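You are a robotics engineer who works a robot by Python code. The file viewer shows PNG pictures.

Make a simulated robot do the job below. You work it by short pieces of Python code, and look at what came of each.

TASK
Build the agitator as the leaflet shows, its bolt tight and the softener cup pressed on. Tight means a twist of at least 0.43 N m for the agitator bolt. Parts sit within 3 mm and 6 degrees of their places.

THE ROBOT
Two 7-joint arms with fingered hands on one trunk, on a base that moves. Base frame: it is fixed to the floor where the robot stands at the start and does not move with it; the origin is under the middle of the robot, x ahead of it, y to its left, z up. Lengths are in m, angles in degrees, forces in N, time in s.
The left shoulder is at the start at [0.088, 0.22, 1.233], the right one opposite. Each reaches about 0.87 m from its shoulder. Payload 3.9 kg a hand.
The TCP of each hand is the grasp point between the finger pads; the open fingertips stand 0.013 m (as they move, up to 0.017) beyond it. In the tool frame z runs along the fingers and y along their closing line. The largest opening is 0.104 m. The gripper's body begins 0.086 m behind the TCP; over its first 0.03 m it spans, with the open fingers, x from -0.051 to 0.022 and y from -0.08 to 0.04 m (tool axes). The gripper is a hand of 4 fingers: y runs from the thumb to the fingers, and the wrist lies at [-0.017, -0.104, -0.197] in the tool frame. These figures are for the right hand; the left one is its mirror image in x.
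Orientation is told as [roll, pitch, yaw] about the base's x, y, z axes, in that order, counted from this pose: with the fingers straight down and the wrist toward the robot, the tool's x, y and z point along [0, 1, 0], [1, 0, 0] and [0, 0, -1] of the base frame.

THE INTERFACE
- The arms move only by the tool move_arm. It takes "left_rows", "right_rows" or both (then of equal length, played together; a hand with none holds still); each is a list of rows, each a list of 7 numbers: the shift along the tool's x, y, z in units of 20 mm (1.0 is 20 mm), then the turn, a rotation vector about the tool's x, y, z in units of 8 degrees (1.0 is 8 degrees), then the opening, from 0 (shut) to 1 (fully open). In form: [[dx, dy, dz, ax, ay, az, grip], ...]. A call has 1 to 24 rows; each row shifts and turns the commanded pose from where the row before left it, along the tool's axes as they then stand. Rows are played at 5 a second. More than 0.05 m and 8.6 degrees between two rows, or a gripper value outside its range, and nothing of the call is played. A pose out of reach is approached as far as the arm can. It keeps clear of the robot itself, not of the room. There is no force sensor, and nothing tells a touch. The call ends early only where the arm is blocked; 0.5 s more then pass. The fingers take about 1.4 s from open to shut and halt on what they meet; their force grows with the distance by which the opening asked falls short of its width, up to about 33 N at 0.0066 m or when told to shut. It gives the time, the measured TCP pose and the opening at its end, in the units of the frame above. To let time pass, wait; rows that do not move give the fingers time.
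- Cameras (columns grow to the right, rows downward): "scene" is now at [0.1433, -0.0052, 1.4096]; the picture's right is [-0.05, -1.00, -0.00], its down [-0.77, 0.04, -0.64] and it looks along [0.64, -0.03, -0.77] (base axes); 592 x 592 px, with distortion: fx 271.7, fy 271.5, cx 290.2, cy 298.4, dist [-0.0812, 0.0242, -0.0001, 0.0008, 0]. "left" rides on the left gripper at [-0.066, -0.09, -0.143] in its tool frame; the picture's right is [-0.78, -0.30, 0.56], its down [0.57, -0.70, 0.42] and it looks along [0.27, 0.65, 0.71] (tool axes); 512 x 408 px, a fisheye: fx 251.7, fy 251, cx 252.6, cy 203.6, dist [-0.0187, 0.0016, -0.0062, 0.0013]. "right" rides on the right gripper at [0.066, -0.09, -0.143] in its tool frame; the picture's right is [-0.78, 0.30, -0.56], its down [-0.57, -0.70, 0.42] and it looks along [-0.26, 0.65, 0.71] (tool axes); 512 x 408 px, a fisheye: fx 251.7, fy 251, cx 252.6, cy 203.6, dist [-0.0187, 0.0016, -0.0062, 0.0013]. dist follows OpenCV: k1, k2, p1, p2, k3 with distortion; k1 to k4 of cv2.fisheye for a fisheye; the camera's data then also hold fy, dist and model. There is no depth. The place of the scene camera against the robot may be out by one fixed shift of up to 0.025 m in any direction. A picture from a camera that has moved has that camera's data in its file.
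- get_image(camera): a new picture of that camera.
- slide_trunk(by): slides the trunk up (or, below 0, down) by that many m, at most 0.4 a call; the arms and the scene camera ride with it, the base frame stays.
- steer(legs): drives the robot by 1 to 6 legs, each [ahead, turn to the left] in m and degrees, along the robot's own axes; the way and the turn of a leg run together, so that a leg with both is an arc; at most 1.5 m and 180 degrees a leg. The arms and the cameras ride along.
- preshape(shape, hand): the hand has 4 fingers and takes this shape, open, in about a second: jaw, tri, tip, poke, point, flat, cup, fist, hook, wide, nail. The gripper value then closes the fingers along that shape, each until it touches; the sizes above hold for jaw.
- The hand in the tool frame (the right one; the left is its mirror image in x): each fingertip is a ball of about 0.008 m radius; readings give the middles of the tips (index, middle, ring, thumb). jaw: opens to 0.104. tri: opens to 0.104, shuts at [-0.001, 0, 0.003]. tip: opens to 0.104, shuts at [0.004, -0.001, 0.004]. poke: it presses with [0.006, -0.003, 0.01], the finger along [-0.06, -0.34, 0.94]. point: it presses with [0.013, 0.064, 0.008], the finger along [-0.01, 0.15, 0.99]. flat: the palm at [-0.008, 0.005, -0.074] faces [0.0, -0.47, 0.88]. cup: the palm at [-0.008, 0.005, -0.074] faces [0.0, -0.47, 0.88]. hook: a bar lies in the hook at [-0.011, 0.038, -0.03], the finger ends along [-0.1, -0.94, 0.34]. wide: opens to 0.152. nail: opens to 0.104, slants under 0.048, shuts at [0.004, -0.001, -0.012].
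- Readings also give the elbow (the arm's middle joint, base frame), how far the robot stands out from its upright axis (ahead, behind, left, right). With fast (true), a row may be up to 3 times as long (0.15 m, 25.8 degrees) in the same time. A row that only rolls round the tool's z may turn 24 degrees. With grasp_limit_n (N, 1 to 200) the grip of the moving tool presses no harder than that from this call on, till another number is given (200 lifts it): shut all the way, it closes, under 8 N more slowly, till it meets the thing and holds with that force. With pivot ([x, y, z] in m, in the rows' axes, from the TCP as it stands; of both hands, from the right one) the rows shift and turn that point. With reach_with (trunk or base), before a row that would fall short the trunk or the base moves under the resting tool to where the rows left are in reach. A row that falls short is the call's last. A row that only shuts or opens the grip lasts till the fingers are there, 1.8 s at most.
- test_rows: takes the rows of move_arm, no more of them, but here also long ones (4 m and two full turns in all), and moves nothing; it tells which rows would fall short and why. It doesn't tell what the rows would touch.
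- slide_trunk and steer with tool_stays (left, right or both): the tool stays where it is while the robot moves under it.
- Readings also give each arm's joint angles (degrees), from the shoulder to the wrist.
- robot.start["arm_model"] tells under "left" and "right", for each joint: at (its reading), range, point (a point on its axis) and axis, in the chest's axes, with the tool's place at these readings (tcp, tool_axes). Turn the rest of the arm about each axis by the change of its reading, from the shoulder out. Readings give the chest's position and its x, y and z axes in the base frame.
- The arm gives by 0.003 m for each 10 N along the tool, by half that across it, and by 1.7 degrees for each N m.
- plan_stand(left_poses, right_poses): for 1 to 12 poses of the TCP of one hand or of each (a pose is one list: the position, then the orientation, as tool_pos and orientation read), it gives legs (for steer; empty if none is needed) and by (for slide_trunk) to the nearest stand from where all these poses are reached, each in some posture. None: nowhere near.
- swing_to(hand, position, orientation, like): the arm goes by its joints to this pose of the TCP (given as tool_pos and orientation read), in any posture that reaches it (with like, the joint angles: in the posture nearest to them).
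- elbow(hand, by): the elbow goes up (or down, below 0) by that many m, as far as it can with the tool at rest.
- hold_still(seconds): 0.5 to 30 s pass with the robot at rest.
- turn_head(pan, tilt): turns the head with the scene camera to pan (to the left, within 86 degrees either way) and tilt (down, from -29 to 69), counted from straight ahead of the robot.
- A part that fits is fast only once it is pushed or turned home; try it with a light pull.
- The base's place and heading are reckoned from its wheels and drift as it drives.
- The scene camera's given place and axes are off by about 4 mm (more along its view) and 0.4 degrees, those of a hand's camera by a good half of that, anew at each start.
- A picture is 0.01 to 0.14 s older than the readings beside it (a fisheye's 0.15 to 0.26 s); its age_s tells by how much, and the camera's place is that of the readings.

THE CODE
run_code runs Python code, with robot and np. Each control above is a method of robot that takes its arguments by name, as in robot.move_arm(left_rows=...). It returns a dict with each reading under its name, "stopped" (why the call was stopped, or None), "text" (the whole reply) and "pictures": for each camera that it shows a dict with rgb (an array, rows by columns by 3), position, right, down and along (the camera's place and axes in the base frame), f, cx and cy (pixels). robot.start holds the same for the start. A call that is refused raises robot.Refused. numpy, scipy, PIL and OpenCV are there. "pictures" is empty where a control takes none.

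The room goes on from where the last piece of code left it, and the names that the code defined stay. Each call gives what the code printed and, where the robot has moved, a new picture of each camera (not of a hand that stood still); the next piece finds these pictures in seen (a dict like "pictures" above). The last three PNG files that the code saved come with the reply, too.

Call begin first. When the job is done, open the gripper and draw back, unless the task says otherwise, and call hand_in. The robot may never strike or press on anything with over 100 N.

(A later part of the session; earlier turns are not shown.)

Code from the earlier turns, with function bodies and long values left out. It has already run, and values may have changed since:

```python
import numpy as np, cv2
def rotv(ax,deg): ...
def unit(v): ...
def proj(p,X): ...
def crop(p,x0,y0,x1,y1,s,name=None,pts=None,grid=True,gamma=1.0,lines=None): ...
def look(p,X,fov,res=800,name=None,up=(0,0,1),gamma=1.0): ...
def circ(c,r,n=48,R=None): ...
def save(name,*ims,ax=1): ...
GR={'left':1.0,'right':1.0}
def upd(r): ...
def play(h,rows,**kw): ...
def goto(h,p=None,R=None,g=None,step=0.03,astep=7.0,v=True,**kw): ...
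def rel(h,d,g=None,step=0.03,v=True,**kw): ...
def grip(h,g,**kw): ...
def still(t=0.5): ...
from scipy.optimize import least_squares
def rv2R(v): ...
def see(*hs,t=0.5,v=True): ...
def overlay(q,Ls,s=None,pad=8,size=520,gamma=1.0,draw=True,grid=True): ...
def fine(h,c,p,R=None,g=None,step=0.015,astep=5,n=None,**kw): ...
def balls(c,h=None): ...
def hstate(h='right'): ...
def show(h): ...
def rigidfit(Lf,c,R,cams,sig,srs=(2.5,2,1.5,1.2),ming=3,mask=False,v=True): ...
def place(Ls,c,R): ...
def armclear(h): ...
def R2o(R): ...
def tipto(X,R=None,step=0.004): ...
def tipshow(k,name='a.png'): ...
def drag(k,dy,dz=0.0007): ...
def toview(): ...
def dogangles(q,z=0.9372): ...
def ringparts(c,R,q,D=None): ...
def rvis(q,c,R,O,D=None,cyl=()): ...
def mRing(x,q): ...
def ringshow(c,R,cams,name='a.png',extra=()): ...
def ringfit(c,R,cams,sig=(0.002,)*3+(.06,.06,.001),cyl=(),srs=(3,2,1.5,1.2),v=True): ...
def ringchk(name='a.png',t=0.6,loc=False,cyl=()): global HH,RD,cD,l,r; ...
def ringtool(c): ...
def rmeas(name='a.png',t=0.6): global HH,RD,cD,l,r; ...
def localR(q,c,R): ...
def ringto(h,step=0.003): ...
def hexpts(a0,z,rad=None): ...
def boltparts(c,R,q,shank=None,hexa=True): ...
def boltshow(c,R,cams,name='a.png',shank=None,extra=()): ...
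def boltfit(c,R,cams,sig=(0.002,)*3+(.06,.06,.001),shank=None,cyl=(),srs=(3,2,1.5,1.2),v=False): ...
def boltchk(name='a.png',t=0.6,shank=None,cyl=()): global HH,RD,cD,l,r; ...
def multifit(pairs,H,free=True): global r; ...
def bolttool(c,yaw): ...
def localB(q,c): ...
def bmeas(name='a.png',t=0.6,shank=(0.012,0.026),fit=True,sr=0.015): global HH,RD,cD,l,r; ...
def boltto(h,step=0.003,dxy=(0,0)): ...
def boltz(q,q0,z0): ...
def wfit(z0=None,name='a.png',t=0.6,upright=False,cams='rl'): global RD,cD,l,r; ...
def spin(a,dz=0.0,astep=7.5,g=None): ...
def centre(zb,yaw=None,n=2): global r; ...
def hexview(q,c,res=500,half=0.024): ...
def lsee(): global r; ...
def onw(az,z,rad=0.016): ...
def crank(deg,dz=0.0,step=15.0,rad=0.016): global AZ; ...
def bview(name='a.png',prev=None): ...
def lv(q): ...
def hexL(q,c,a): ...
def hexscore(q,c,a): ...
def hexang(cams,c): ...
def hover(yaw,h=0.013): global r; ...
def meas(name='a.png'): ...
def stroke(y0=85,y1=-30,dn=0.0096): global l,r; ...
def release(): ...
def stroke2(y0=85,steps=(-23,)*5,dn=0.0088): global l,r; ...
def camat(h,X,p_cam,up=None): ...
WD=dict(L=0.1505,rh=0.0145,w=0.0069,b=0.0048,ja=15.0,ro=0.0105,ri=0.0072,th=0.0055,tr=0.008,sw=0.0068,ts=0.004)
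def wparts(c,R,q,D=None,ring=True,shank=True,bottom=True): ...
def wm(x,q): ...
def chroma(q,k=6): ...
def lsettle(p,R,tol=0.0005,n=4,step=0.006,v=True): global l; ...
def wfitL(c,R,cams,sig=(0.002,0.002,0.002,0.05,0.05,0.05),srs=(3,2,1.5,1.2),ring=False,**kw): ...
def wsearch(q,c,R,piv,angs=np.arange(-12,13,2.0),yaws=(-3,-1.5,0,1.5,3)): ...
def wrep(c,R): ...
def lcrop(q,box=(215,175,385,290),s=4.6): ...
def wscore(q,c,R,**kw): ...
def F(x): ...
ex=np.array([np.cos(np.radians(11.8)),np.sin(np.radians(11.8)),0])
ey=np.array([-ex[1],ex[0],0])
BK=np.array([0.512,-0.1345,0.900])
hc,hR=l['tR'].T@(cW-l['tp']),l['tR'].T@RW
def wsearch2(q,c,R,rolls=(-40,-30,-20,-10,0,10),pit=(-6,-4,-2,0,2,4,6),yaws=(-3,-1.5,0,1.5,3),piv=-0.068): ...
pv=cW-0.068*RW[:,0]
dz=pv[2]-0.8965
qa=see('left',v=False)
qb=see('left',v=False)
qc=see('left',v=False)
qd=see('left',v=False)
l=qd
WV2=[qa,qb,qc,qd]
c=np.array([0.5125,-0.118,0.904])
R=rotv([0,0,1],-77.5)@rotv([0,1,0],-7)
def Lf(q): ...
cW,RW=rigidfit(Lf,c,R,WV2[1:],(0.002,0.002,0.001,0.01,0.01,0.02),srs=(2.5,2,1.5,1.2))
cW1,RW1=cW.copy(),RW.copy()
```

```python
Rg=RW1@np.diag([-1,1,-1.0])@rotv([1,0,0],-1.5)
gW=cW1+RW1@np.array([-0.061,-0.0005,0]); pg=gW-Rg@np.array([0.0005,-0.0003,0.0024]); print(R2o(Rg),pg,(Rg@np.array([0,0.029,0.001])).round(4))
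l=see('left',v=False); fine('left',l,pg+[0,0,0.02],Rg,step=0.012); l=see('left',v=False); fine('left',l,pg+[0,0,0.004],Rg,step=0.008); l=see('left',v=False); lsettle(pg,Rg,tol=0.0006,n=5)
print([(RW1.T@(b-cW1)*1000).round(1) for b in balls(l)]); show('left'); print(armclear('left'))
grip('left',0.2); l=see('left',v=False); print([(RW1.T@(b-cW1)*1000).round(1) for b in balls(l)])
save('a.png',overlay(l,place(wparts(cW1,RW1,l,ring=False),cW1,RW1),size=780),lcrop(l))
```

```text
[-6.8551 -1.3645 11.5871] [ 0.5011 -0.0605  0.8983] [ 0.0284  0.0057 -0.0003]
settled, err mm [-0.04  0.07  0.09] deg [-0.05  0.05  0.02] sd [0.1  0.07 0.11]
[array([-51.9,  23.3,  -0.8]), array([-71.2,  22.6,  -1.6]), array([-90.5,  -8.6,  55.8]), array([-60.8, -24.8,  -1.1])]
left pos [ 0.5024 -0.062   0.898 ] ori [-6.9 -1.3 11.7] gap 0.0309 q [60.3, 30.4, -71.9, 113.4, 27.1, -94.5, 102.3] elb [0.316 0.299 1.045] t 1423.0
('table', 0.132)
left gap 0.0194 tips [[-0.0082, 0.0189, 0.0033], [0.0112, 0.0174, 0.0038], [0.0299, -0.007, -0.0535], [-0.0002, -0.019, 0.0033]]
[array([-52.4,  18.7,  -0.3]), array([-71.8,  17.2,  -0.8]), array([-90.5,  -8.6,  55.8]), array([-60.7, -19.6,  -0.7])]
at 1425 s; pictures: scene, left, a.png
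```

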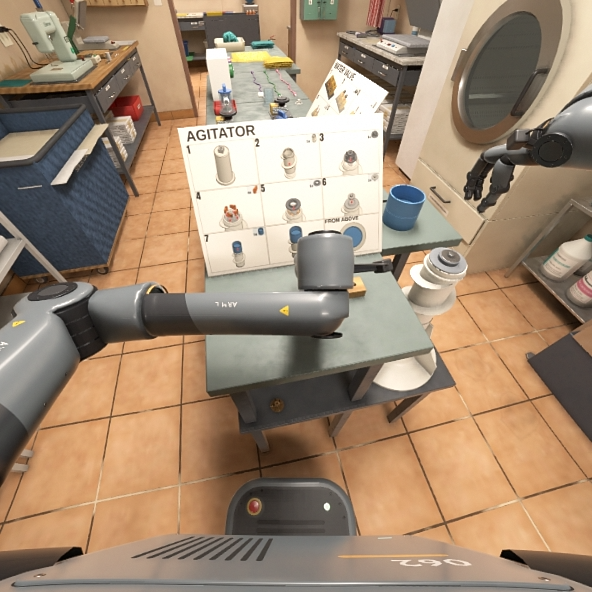

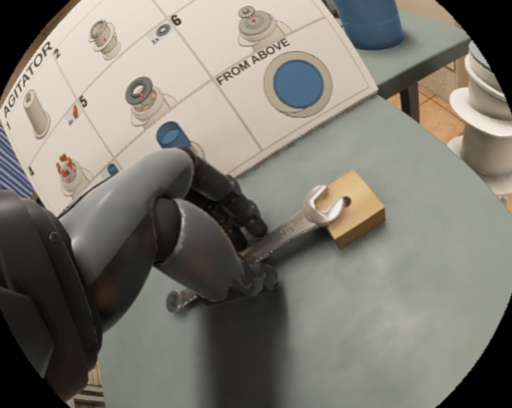

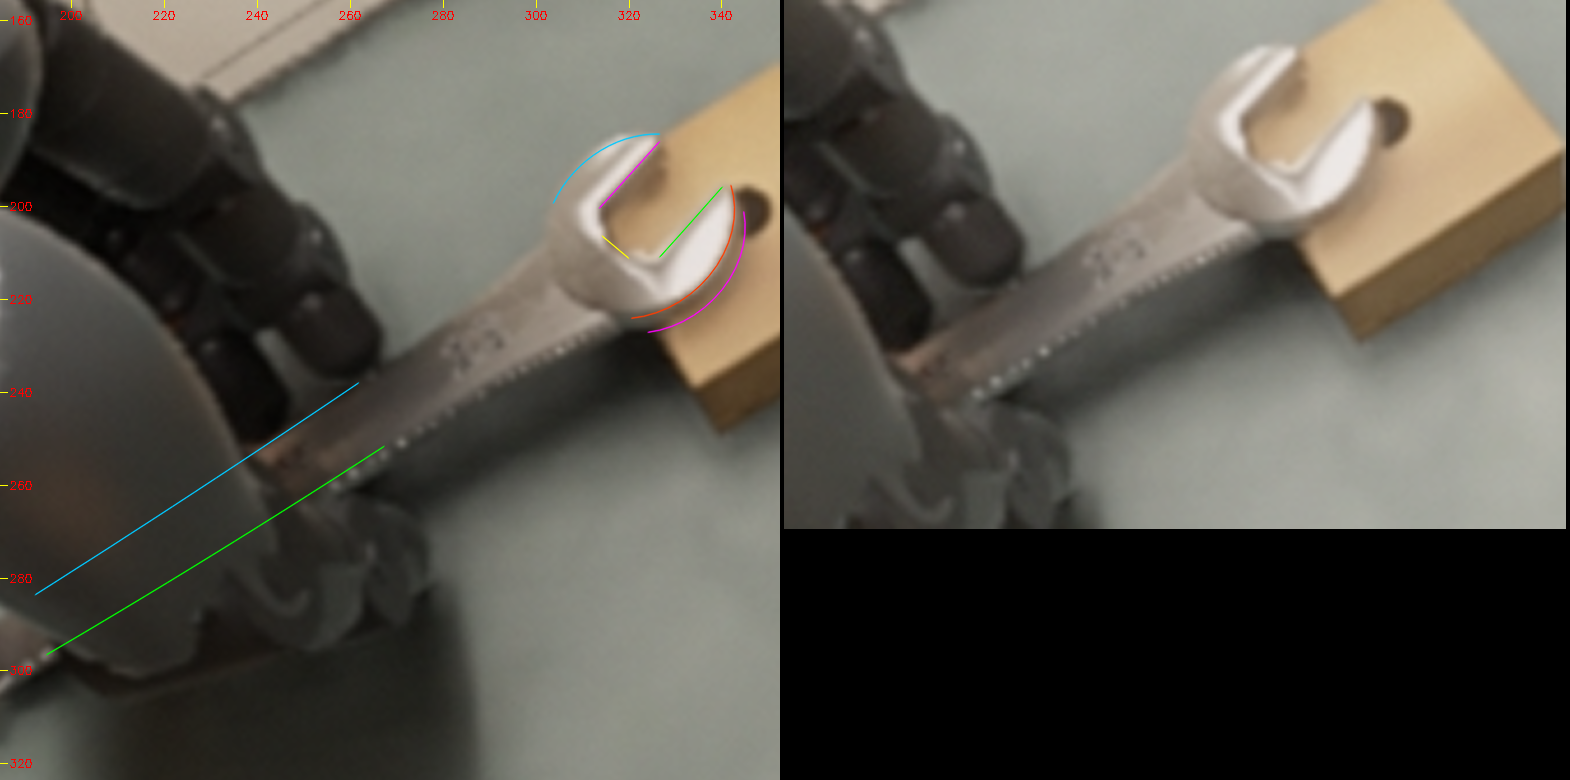

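```python
def wtrack(v=True,cams=None,sig=(0.0007,0.0007,0.0007,0.02,0.02,0.02),srs=(2.5,2,1.5,1.2)):
    """refit the held wrench from the left camera (and others)"""
    global cW,RW,hc,hR
    c,R=l['tp']+l['tR']@hc,l['tR']@hR; cams=cams or [l]
    def Lf(q):
        Ls=wparts(c,R,q,ring=False,shank=False)
        if q['cam']=='left':
            t=np.radians(np.linspace(0,360,28)); Ls.append(np.c_[-WD['L']+WD['ri']*np.cos(t),WD['ri']*np.sin(t),np.full(28,WD['tr']/2)])
            t=np.radians(np.linspace(60,250,20)); Ls.append(np.c_[-WD['L']+WD['ro']*np.cos(t),WD['ro']*np.sin(t),np.full(20,WD['tr']/2)])
        return Ls
    cW,RW=rigidfit(Lf,c,R,cams,sig,srs=srs,v=v); hc,hR=l['tR'].T@(cW-l['tp']),l['tR'].T@RW
    if v: wrep(cW,RW); print('  in hand mm',(hc*1000).round(2),'balls',[(RW.T@(b-cW)*1000).round(1).tolist() for b in np.array(balls(l))[[0,1,3]]])
def wcrop(q): return lcrop(q,(160,175,355,320),4.0)
hc,hR=l['tR'].T@(cW1-l['tp']),l['tR'].T@RW1; QQ=[l]; wtrack()
grip('left',0.0,grasp_limit_n=6); still(1.0); l=see('left',v=False); hstate('left'); wtrack(); QQ.append(l)
grip('left',0.0,grasp_limit_n=15); still(1.0); l=see('left',v=False); hstate('left'); wtrack(); QQ.append(l)
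play('left',[[0,0,-0.15,0,0,0,0]]*2); l=see('left',t=1.5,v=False); hstate('left'); wtrack(); QQ.append(l)
save('a.png',np.vstack([np.hstack([wcrop(q) for q in pr]) for pr in (QQ[:2],QQ[2:])]))
```

```text
fit [ 0.5136 -0.1196  0.9032  0.0041  0.0005  0.0107] sd*1000 [0.37 0.13 0.52 4.46 9.74 3.4 ] n 84 / 111 med 0.21
head [ 0.5136 -0.1196  0.9032] azimuth -77.97 open end up by 6.62 deg roll -0.10 ring z 0.8860
  in hand mm [-60.62   0.5    2.5 ] balls [[-52.2, 18.9, -0.6], [-71.6, 17.7, -1.2], [-60.9, -19.3, -0.9]]
left gap 0.0043 tips [[-0.007, 0.0075, 0.0025], [0.0112, 0.0064, 0.0024], [0.0302, -0.005, -0.0639], [0.0006, -0.0062, 0.0009]]
t 1428.3 gap 0.0028 tips mm [[-7.1, 5.8, 2.7], [11.0, 5.9, 2.5], [30.2, -5.0, -63.9], [-0.2, -5.7, 1.6]]
fit [ 0.5128 -0.1195  0.903   0.0054 -0.0022  0.0059] sd*1000 [ 0.43  0.37  0.57  5.9  18.27  4.15] n 44 / 111 med 0.46
head [ 0.5128 -0.1195  0.903 ] azimuth -77.66 open end up by 6.35 deg roll 0.08 ring z 0.8865
  in hand mm [-60.16   0.37   2.48] balls [[-53.0, 6.3, -0.6], [-71.1, 6.7, -0.6], [-60.0, -5.1, 0.2]]
left gap 0.0009 tips [[-0.0071, 0.0058, 0.0027], [0.011, 0.0038, 0.0011], [0.0292, -0.0057, -0.0632], [-0.0001, -0.0025, 0.0011]]
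t 1430.5 gap 0.0005 tips mm [[-7.1, 5.8, 2.7], [11.0, 3.8, 1.1], [30.0, -5.1, -64.2], [-0.1, -2.5, 1.1]]
fit [ 0.512  -0.1197  0.9027  0.0152 -0.002  -0.0025] sd*1000 [ 0.38  0.25  0.55  5.42 14.    3.6 ] n 52 / 111 med 0.37
head [ 0.512  -0.1197  0.9027] azimuth -77.84 open end up by 5.53 deg roll 0.37 ring z 0.8883
  in hand mm [-60.14  -0.45   2.81] balls [[-52.9, 6.9, -1.1], [-71.1, 5.1, 0.1], [-60.1, -1.3, 0.2]]
t 1432.6 gap 0.0005 tips mm [[-7.1, 5.8, 2.7], [11.0, 3.8, 1.1], [30.0, -5.1, -64.2], [-0.1, -2.5, 1.1]]
fit [ 0.5122 -0.1185  0.9089 -0.0104  0.0068 -0.0055] sd*1000 [ 0.4   0.21  0.59  5.26 17.64  3.72] n 38 / 111 med 0.52
head [ 0.5122 -0.1185  0.9089] azimuth -78.07 open end up by 6.02 deg roll -0.14 ring z 0.8933
  in hand mm [-59.84   0.02   2.63] balls [[-52.7, 6.2, -0.7], [-70.8, 4.3, 0.5], [-59.8, -2.1, 0.6]]
at 1433 s; pictures: scene, left, a.png
```

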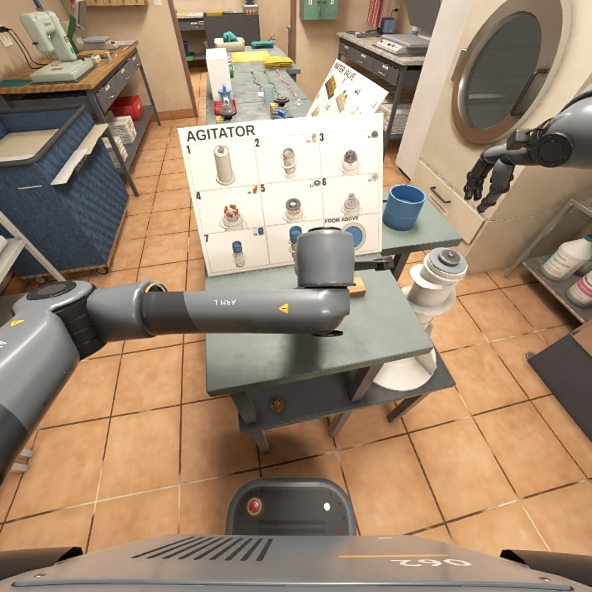

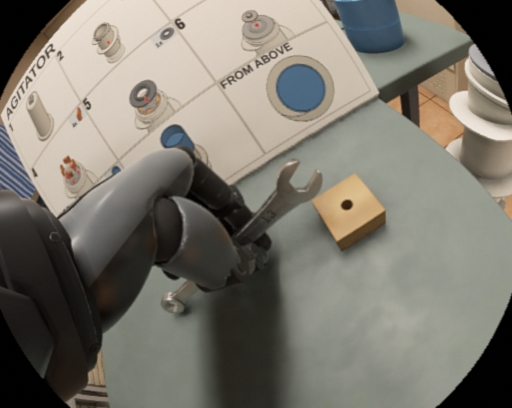

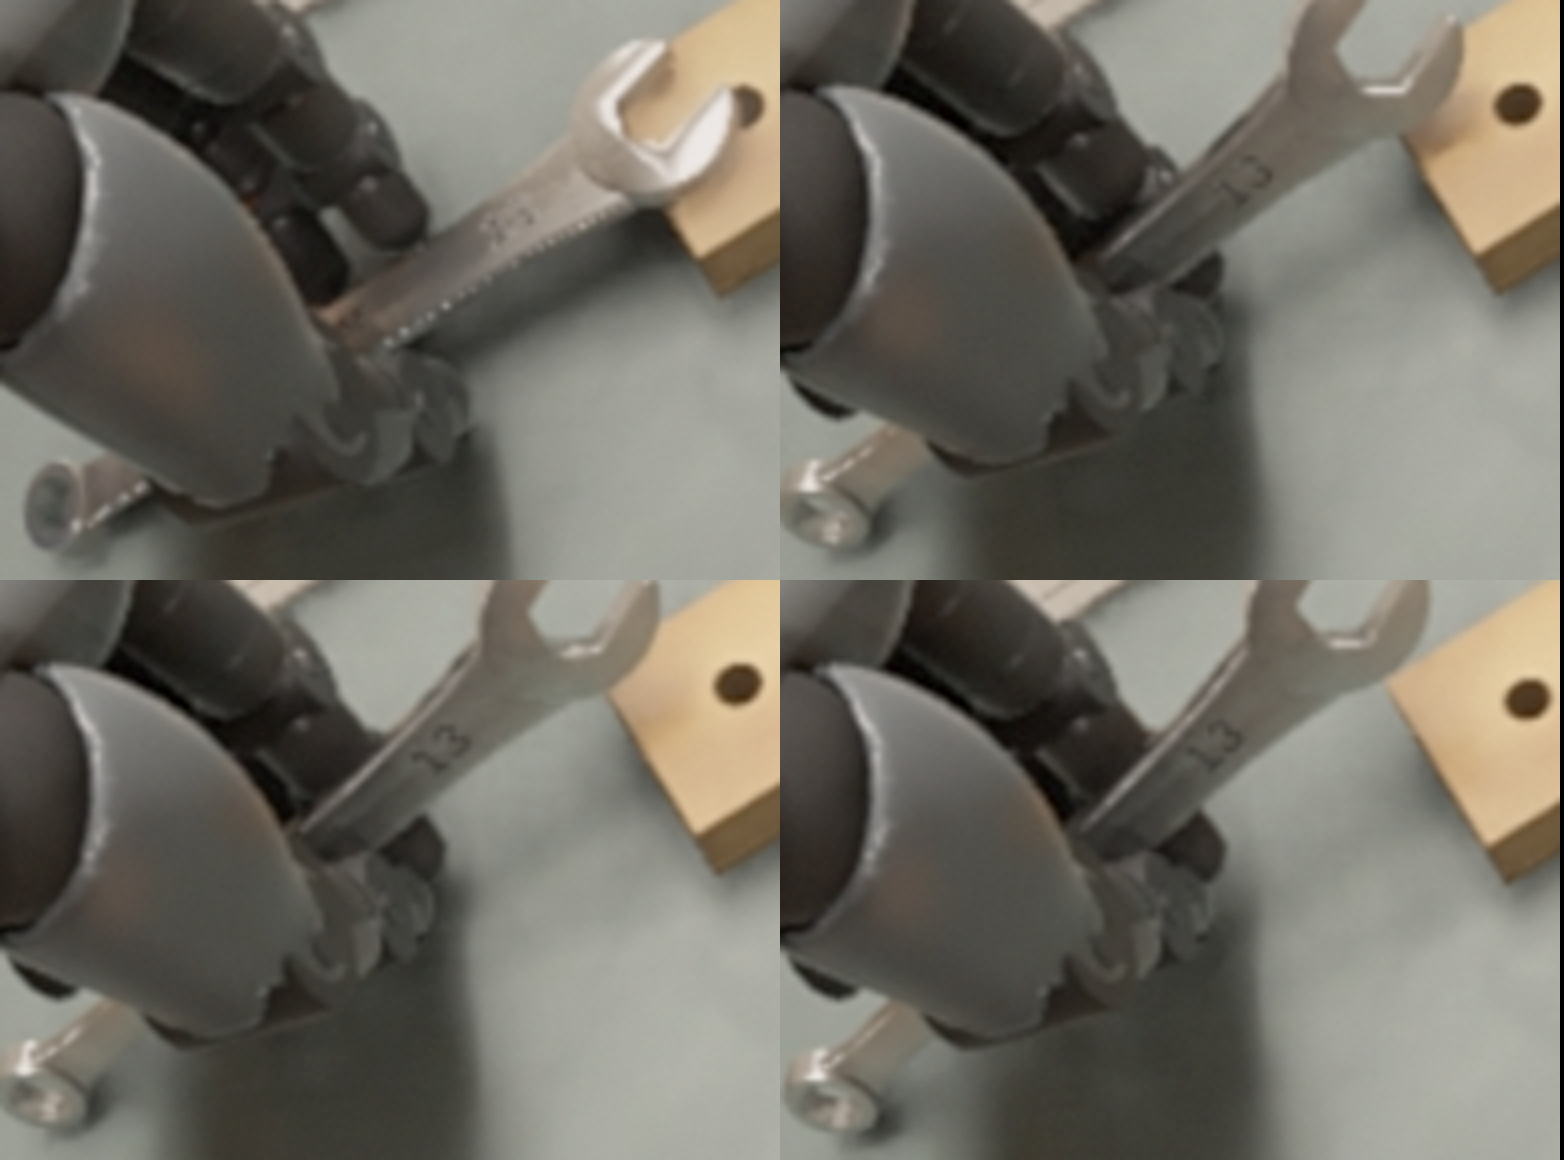

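```python
s=see('scene',t=0,v=False)
save('a.png',crop(l,(265,150,335,220)) if False else overlay(l,[circ(l['tp']+l['tR']@np.array([-0.06,0,-0.018]),0.022,12)],size=780,gamma=0.8,draw=False),overlay(l,[circ(l['tp']+l['tR']@np.array([0.088,0,0.0]),0.02,12)],size=780,gamma=0.8,draw=False))
save('b.png',look(s,[0.50,-0.05,0.9],24,res=900))
```

```text
at 1433 s; pictures: a.png, b.png
```

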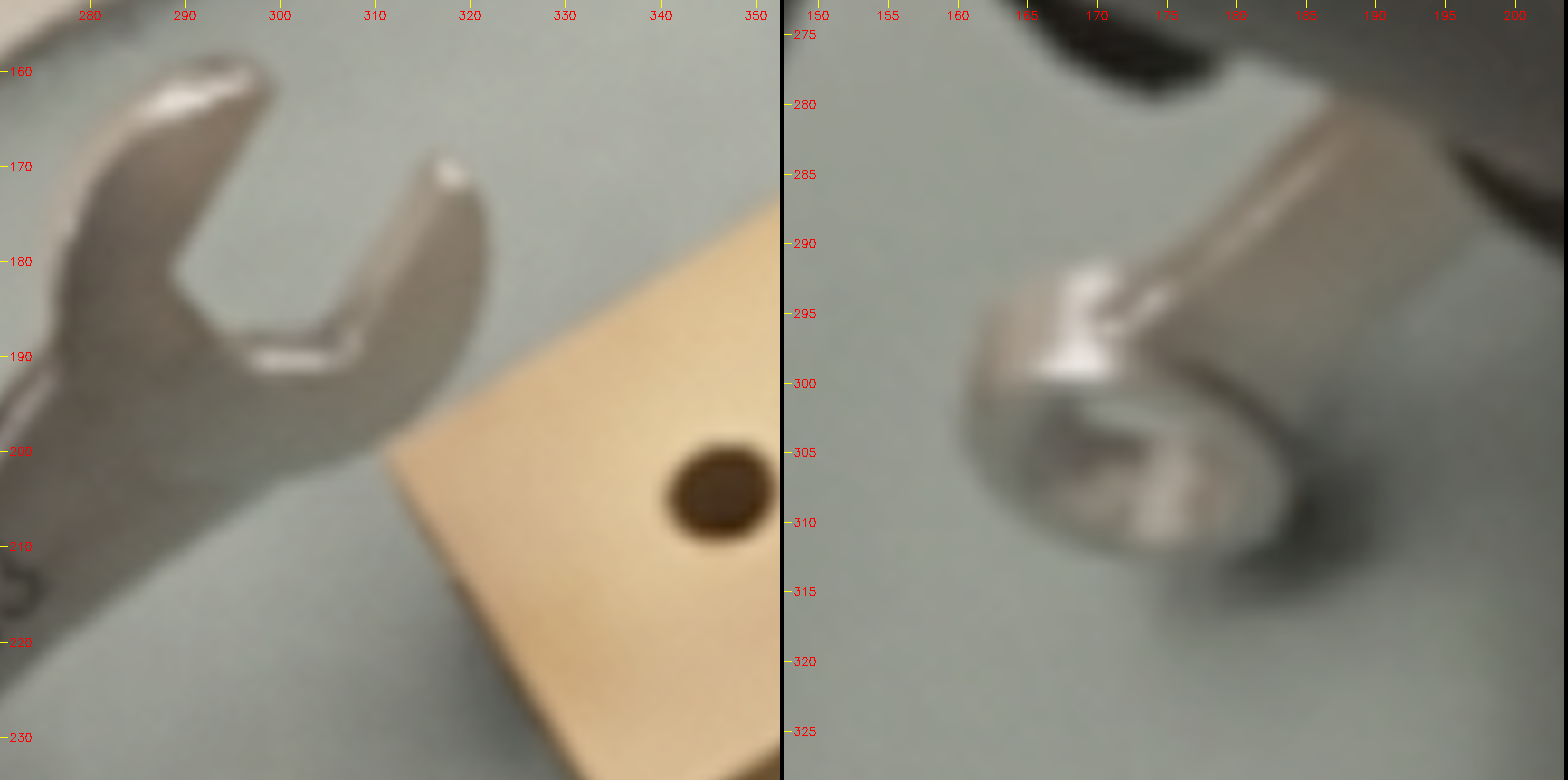

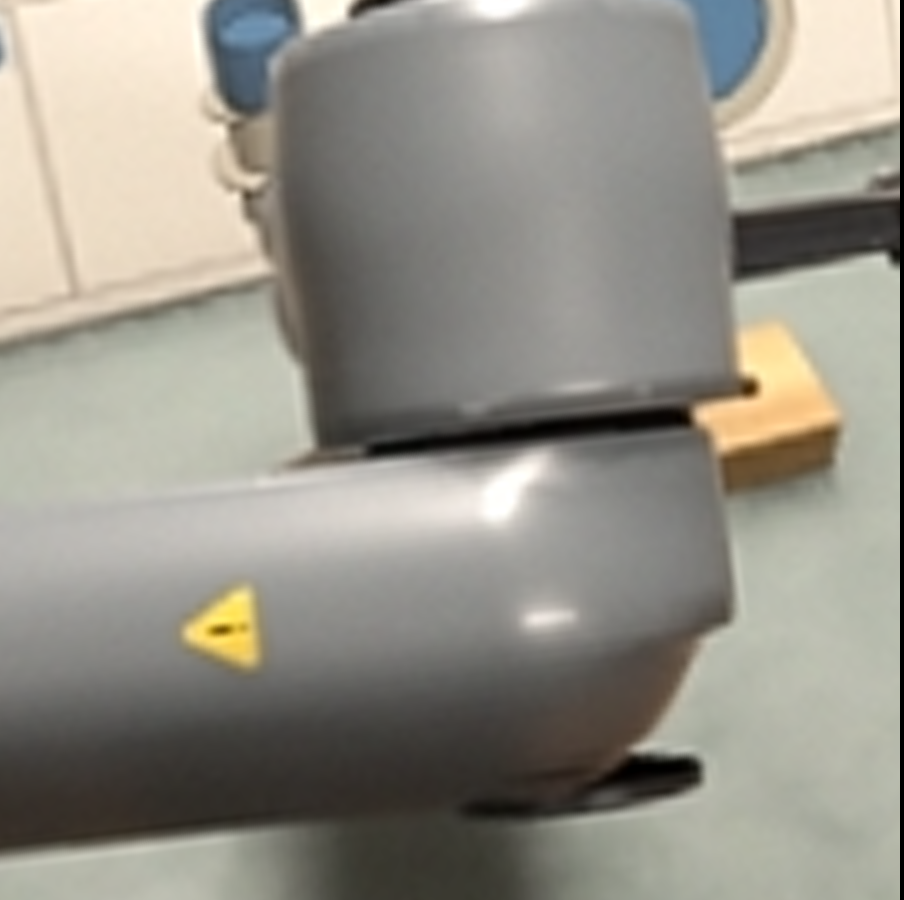

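```python
J=rotv([0,0,1],15)
PM=np.r_[np.array([[0.0128,0.0068,0.00275],[0.0128,-0.0068,0.00275],[-0.002,0.0068,0.00275],[-0.002,-0.0068,0.00275],[-0.0058,0,0.00275]])@J.T,[[-WD['L'],0,0.0041]]]
pk=np.array([[299.3,162],[317.5,171.5],[288.8,181],[307.5,190.5],[295.5,190.5],[173.5,305.3]])
def F(x):
    R=rv2R(x[3:])@RW1; return (np.array(proj(l,PM@R.T+x[:3]))[:,:2]-pk).ravel()
o=least_squares(F,np.r_[cW1+[0,0,0.025],RW1[:,0]*1.2]); x=o.x; cW,RW=x[:3],rv2R(x[3:])@RW1; print(o.fun.round(1)); wrep(cW,RW)
hc,hR=l['tR'].T@(cW-l['tp']),l['tR'].T@RW
wtrack(sig=(0.001,0.001,0.001,0.03,0.03,0.03),srs=(1.5,1.2,1.0))
print('head vs block (ex,ey,z) mm',(np.array([ex@(cW-BK),ey@(cW-BK),cW[2]-BK[2]])*1000).round(1)); print(hR.round(2))
save('a.png',overlay(l,place(wparts(cW,RW,l),cW,RW),size=1000,gamma=0.8))
```

```text
[ 0.6 -0.4  0.1  0.2  0.4 -0.3 -0.8  0.2 -0.3  0.1  0.1  0.1]
head [ 0.528  -0.11    0.9223] azimuth -71.35 open end up by 12.38 deg roll 43.19 ring z 0.8903
fit [ 0.5277 -0.1092  0.9219 -0.002  -0.0044 -0.0062] sd*1000 [ 0.6   0.18  0.59  7.88 17.93  6.12] n 72 / 106 med 0.27
head [ 0.5277 -0.1092  0.9219] azimuth -71.75 open end up by 12.57 deg roll 43.35 ring z 0.8894
  in hand mm [-55.42  17.37 -10.57] balls [[-50.4, -10.0, -2.0], [-68.4, -7.5, 0.3], [-58.1, -13.7, 4.9]]
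head vs block (ex,ey,z) mm [20.5 21.5 21.9]
[[-0.99  0.15 -0.01]
 [ 0.12  0.7  -0.7 ]
 [-0.1  -0.69 -0.71]]
at 1433 s; pictures: a.png
```

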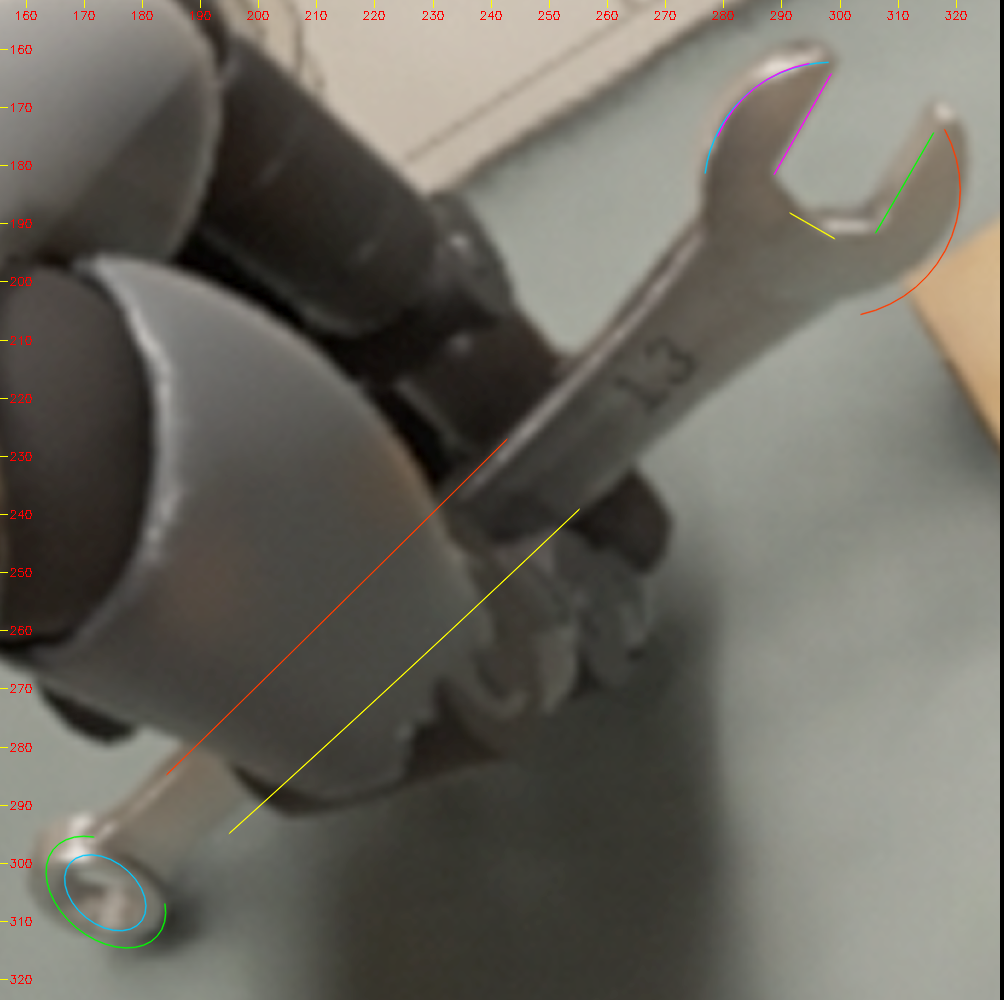

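```python
QQ=[l]
fine('left',l,l['tp']-0.007*ey-0.003*ex,step=0.0025); l=see('left',v=False); QQ.append(l); hstate('left')
play('left',[[0,0,0,0,0,0,0.033]]); GR['left']=0.033; l=see('left',t=1.0,v=False); QQ.append(l); hstate('left')
def wcrop(q): return lcrop(q,(155,150,375,325),3.5)
save('a.png',np.vstack([np.hstack([wcrop(q) for q in pr]) for pr in (QQ[:2],[QQ[2],QQ[2]])])[:, :])
```

```text
t 1434.2 gap 0.0005 tips mm [[-7.1, 5.8, 2.7], [11.0, 3.8, 1.1], [30.0, -5.1, -64.2], [-0.1, -2.5, 1.1]]
t 1436.0 gap 0.0032 tips mm [[-8.3, 10.8, 4.2], [10.8, 10.0, 4.0], [29.8, -7.3, -53.6], [-0.1, -10.7, 2.8]]
at 1436 s; pictures: scene, left, a.png
```

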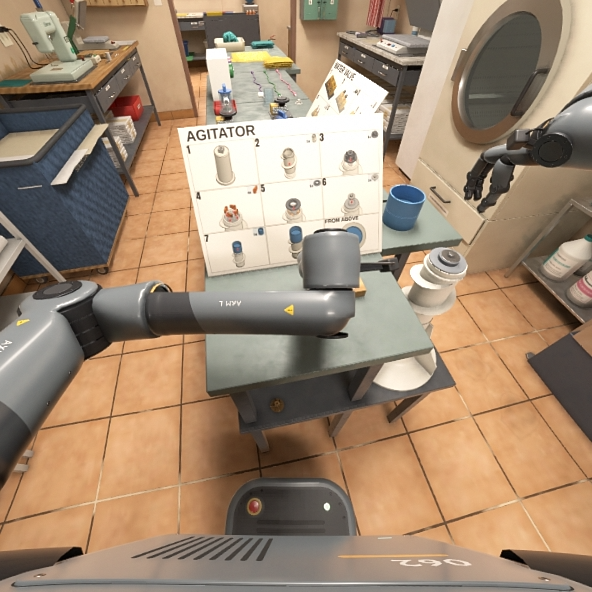

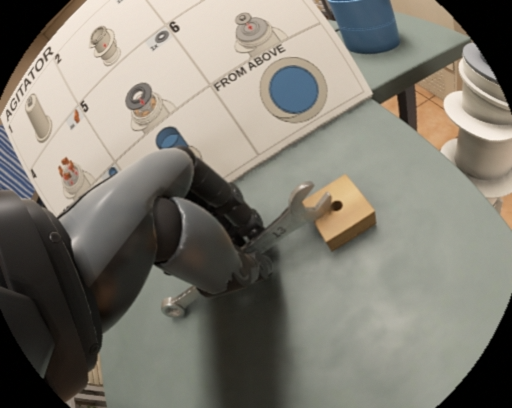

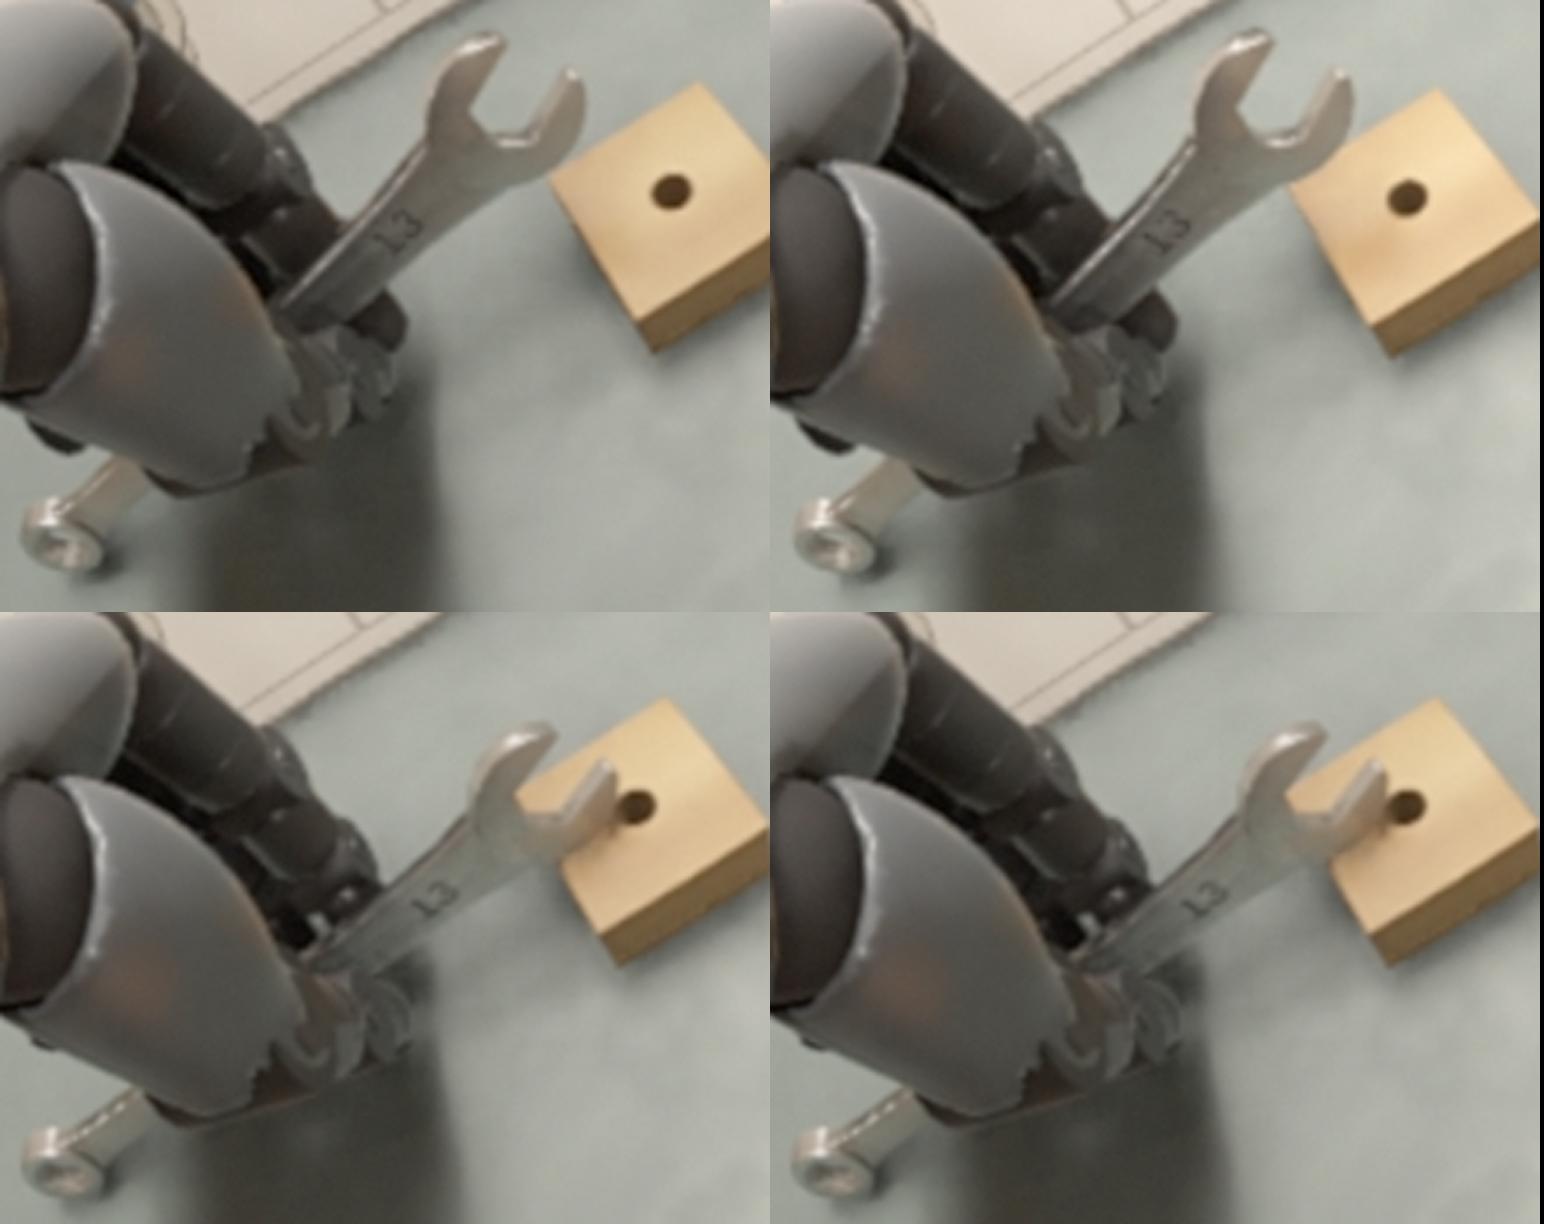

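```python
pk=np.array([[553,735-612],[612,768-612],[515,795-612],[572,822-612],[538,822-612],[67,1172-612]])/3.5+[155,150]-0.36
def low(c,R,rad,half): return c[2]-rad*np.sqrt(1-R[2,2]**2)-half*abs(R[2,2])
def F(x):
    R=rv2R(x[3:])@RW1; c=x[:3]
    return np.r_[(np.array(proj(l,PM@R.T+c))[:,:2]-pk).ravel(),(low(c,R,0.0145,0.002)-0.900)/0.001,(low(c-WD['L']*R[:,0],R,0.0103,0.0035)-0.880)/0.001]
o=least_squares(F,np.r_[cW1+[0,0,0.012],RW1[:,0]*1.2]); x=o.x; cW,RW=x[:3],rv2R(x[3:])@RW1; print(o.fun.round(1)); wrep(cW,RW)
hc,hR=l['tR'].T@(cW-l['tp']),l['tR'].T@RW
print('balls',[(RW.T@(b-cW)*1000).round(1).tolist() for b in np.array(balls(l))[[0,1,3]]])
print('head vs block (ex,ey,z) mm',(np.array([ex@(cW-BK),ey@(cW-BK),cW[2]-BK[2]])*1000).round(1)); print(hR.round(2))
save('a.png',overlay(l,place(wparts(cW,RW,l),cW,RW),size=1000,gamma=0.8))
```

```text
[ 2.6 -1.2  0.7 -0.7 -0.  -0.5 -1.1  0.9 -2.2  0.8 -0.7  0.4 -0.2 -1. ]
head [ 0.5131 -0.119   0.914 ] azimuth -75.49 open end up by 9.33 deg roll 65.48 ring z 0.8898
balls [[-46.4, -1.7, -10.3], [-65.5, -0.7, -10.1], [-55.7, -8.6, 9.7]]
head vs block (ex,ey,z) mm [ 4.2 15.  14. ]
[[-1.    0.06 -0.03]
 [ 0.05  0.4  -0.91]
 [-0.04 -0.91 -0.4 ]]
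at 1436 s; pictures: a.png
```

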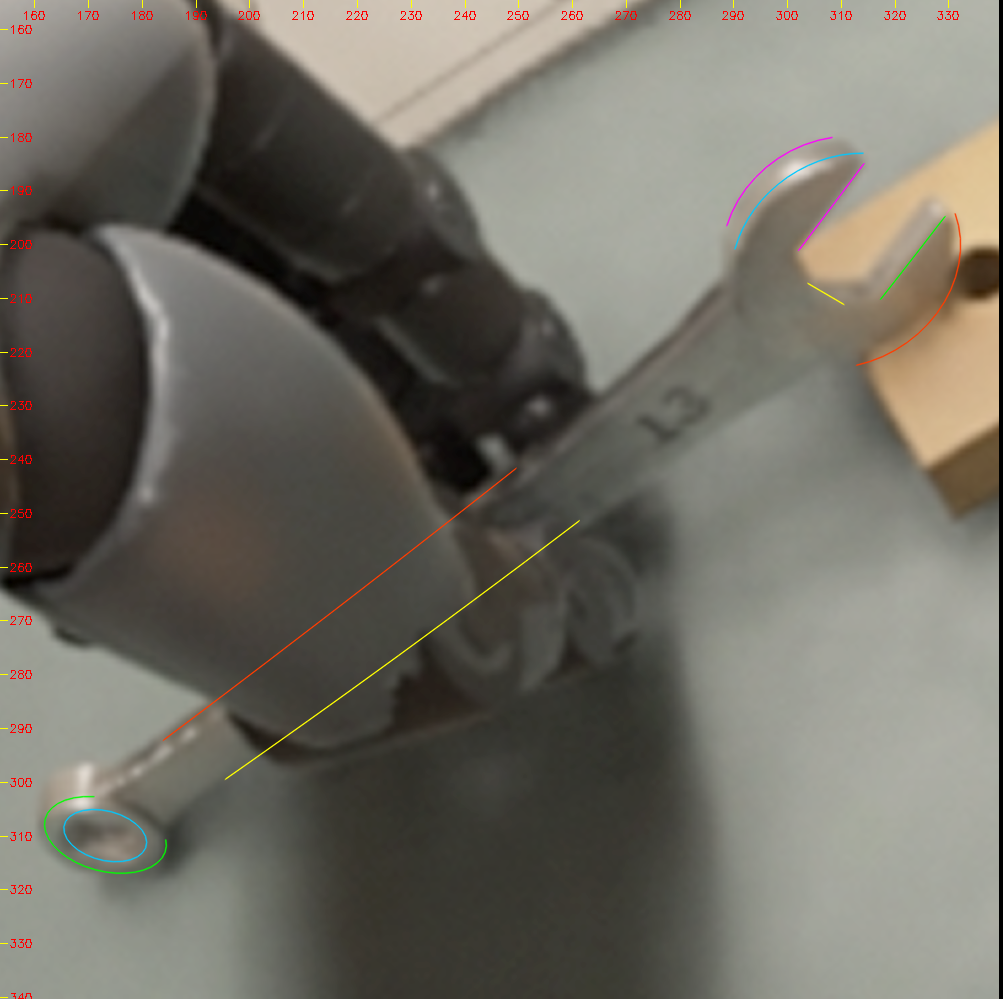

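```python
xw=RW[:,0]; yh=unit(np.cross([0,0,1],xw)); zw=np.cross(xw,yh); Rg=np.c_[-xw,yh,-zw]@rotv([1,0,0],-2.0); print(R2o(Rg))
def gpos(d,up=0.0): return cW+xw*(-d)+zw*(-0.0006+up)-Rg@np.array([0.0005,0,0.0034])
print(gpos(0.056)-l['tp'])
QQ=[l]; cWa=cW.copy()
fine('left',l,gpos(0.056),Rg,step=0.002,astep=1.5); l=see('left',v=False); QQ.append(l); print((l['tp']-gpos(0.056))*1000)
fine('left',l,gpos(0.065),Rg,step=0.003); l=see('left',v=False); QQ.append(l); print((l['tp']-gpos(0.065))*1000)
save('a.png',*[overlay(q,place(wparts(cW,RW,q),cW,RW),size=520,gamma=0.8) for q in QQ]); hstate('left')
```

```text
[-9.3358 -1.9735 14.8322]
[0.0012 0.0014 0.0039]
[0.2108 0.0953 0.5092]
[-0.5325  0.2328 -1.2354]
t 1439.3 gap 0.0029 tips mm [[-8.3, 10.8, 4.2], [10.8, 10.0, 4.0], [29.8, -7.3, -53.6], [0.3, -10.5, 3.4]]
at 1439 s; pictures: scene, left, a.png
```

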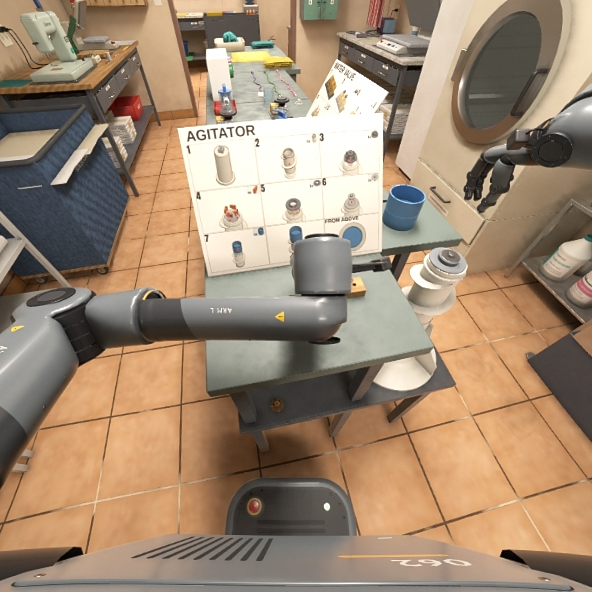

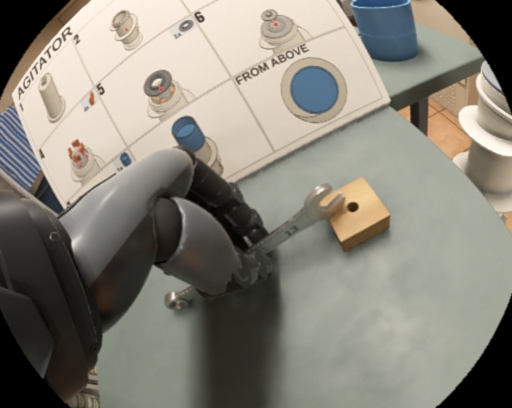

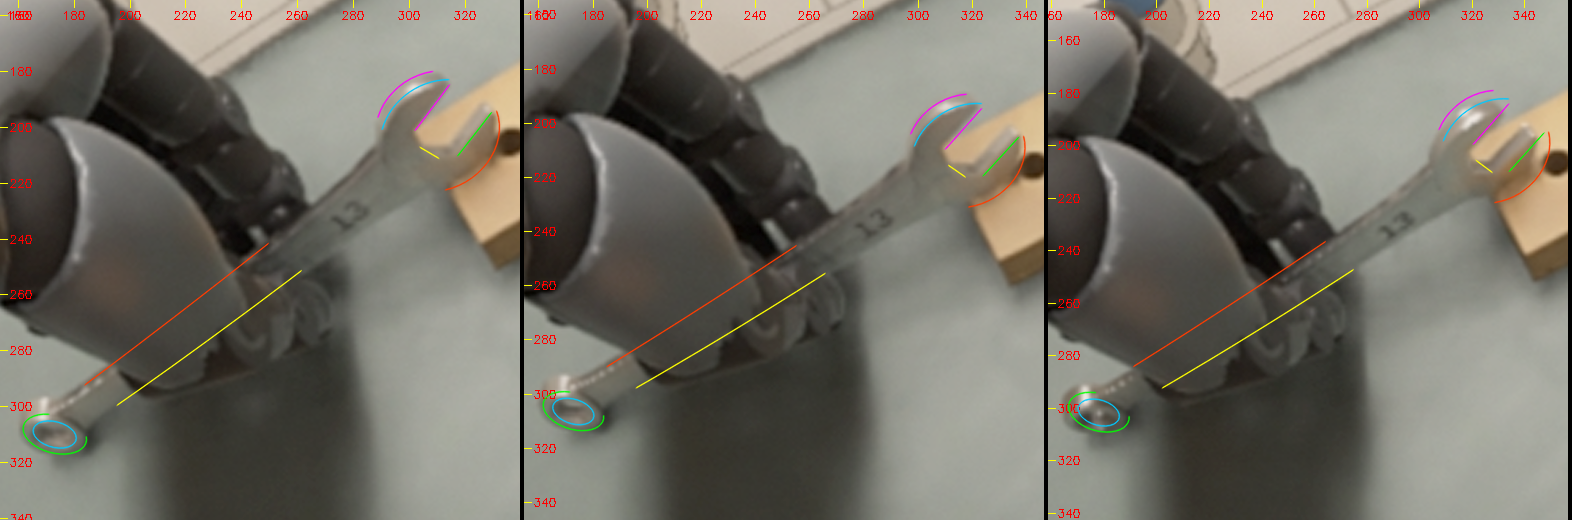

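```python
def wfit2(q,c,R,rest=True,rolls=(0,8,16,24),dxs=(-0.004,-0.002,0,0.002),v=True):
    best=None
    for a in rolls:
        for dx in dxs:
            for dy in (-0.003,-0.0015,0,0.0015,0.003):
                R2=R@rotv([1,0,0],a); c2=c+dx*R[:,0]+dy*unit(np.cross([0,0,1],R[:,0]))
                if rest: c2[2]+=0.900-low(c2,R2,0.0147,0.002)
                s_=wscore(q,c2,R2)
                if best is None or s_>best[0]: best=(s_,c2,R2,a,dx,dy)
    if v: print('search',best[0],best[3:])
    return best[1],best[2]
fine('left',l,gpos(0.079),Rg,step=0.003); l=see('left',v=False); print((l['tp']-gpos(0.079))*1000); hstate('left')
save('a.png',overlay(l,[circ(cW,0.02,12)],size=780,gamma=0.8,draw=False),overlay(l,[circ(cW-WD['L']*RW[:,0],0.02,12)],size=780,gamma=0.8,draw=False))
```

```text
[ 0.3195 -0.4926  0.8665]
t 1441.0 gap 0.0016 tips mm [[-8.3, 10.8, 4.2], [10.8, 10.0, 4.0], [29.8, -7.3, -53.6], [-0.2, -9.9, 3.2]]
at 1441 s; pictures: scene, left, a.png
```

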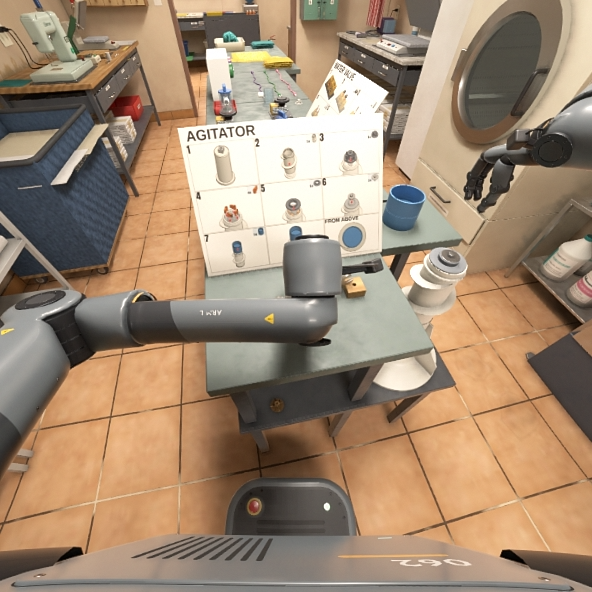

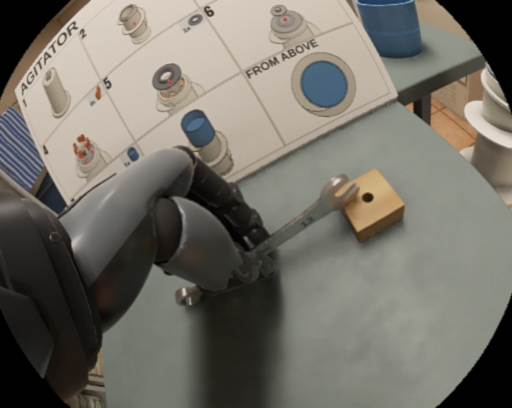

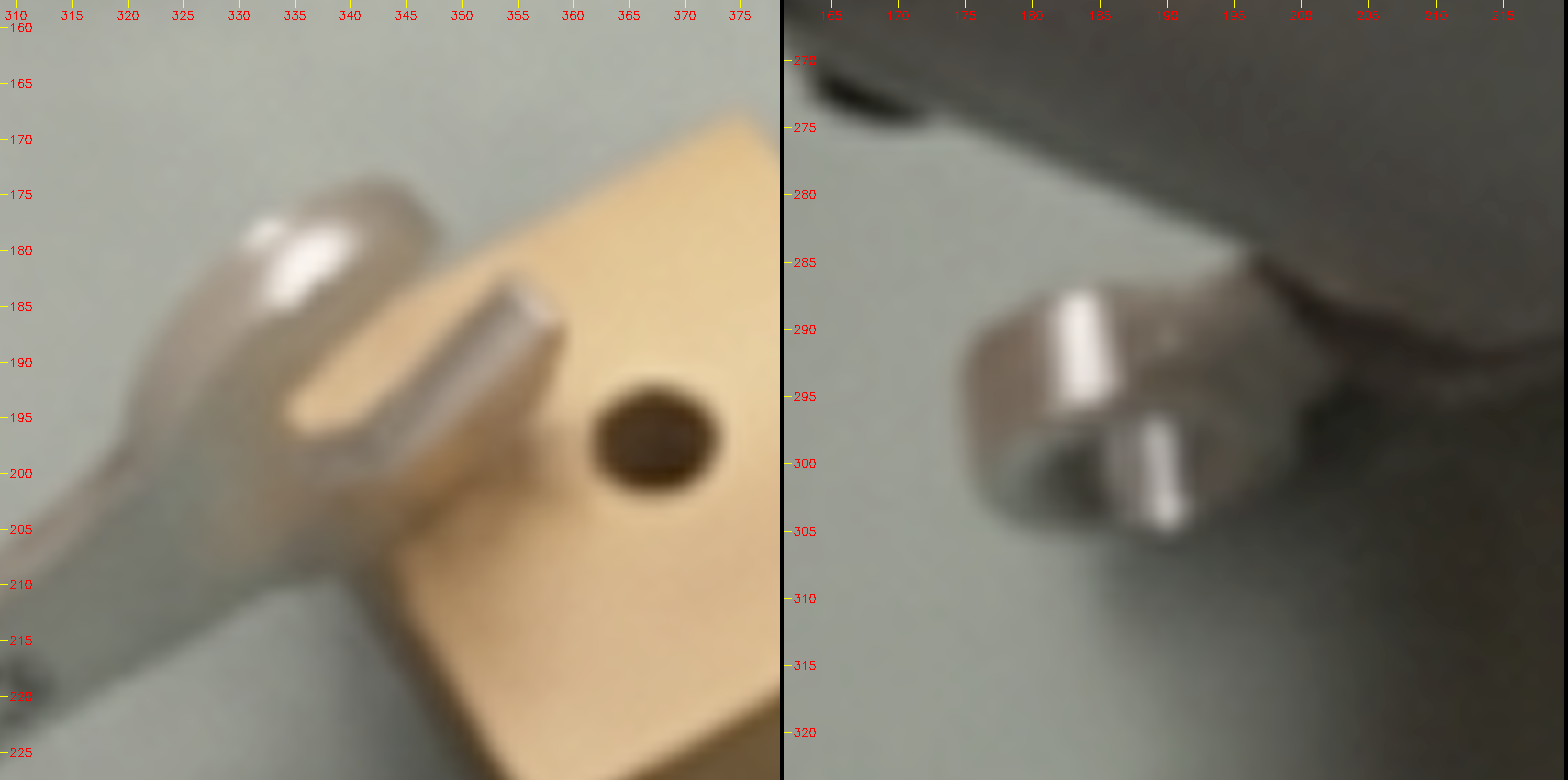

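```python
pk=np.array([[348.3,178.5],[359.3,186.5],[333,194.5],[344,200],[337,200.5],[188,300.5]])
o=least_squares(F,np.r_[cW1+[0,0,0.012],RW1[:,0]*1.5]); x=o.x; cW,RW=x[:3],rv2R(x[3:])@RW1; print(o.fun.round(1)); wrep(cW,RW); print('roll full',np.degrees(np.arctan2(RW[2,1],RW[2,2])))
hc,hR=l['tR'].T@(cW-l['tp']),l['tR'].T@RW
print('balls',[(RW.T@(b-cW)*1000).round(1).tolist() for b in np.array(balls(l))[[0,1,3]]])
print('head vs block (ex,ey,z) mm',(np.array([ex@(cW-BK),ey@(cW-BK),cW[2]-BK[2]])*1000).round(1)); print(hR.round(2))
save('a.png',overlay(l,place(wparts(cW,RW,l),cW,RW),size=1000,gamma=0.7))
```

```text
[ 1.  -0.5 -0.4 -0.9  0.8 -0.4  0.2  0.7 -1.6  0.9 -0.3 -0.  -0.1 -0.4]
head [ 0.5128 -0.1155  0.9145] azimuth -74.96 open end up by 9.44 deg roll 80.26 ring z 0.8900
roll full 87.57685242292723
balls [[-66.1, -0.8, -11.0], [-85.2, -0.5, -10.4], [-74.5, -1.3, 9.6]]
head vs block (ex,ey,z) mm [ 4.7 18.4 14.5]
[[-1.    0.   -0.01]
 [ 0.01  0.08 -1.  ]
 [-0.   -1.   -0.08]]
at 1441 s; pictures: a.png
```

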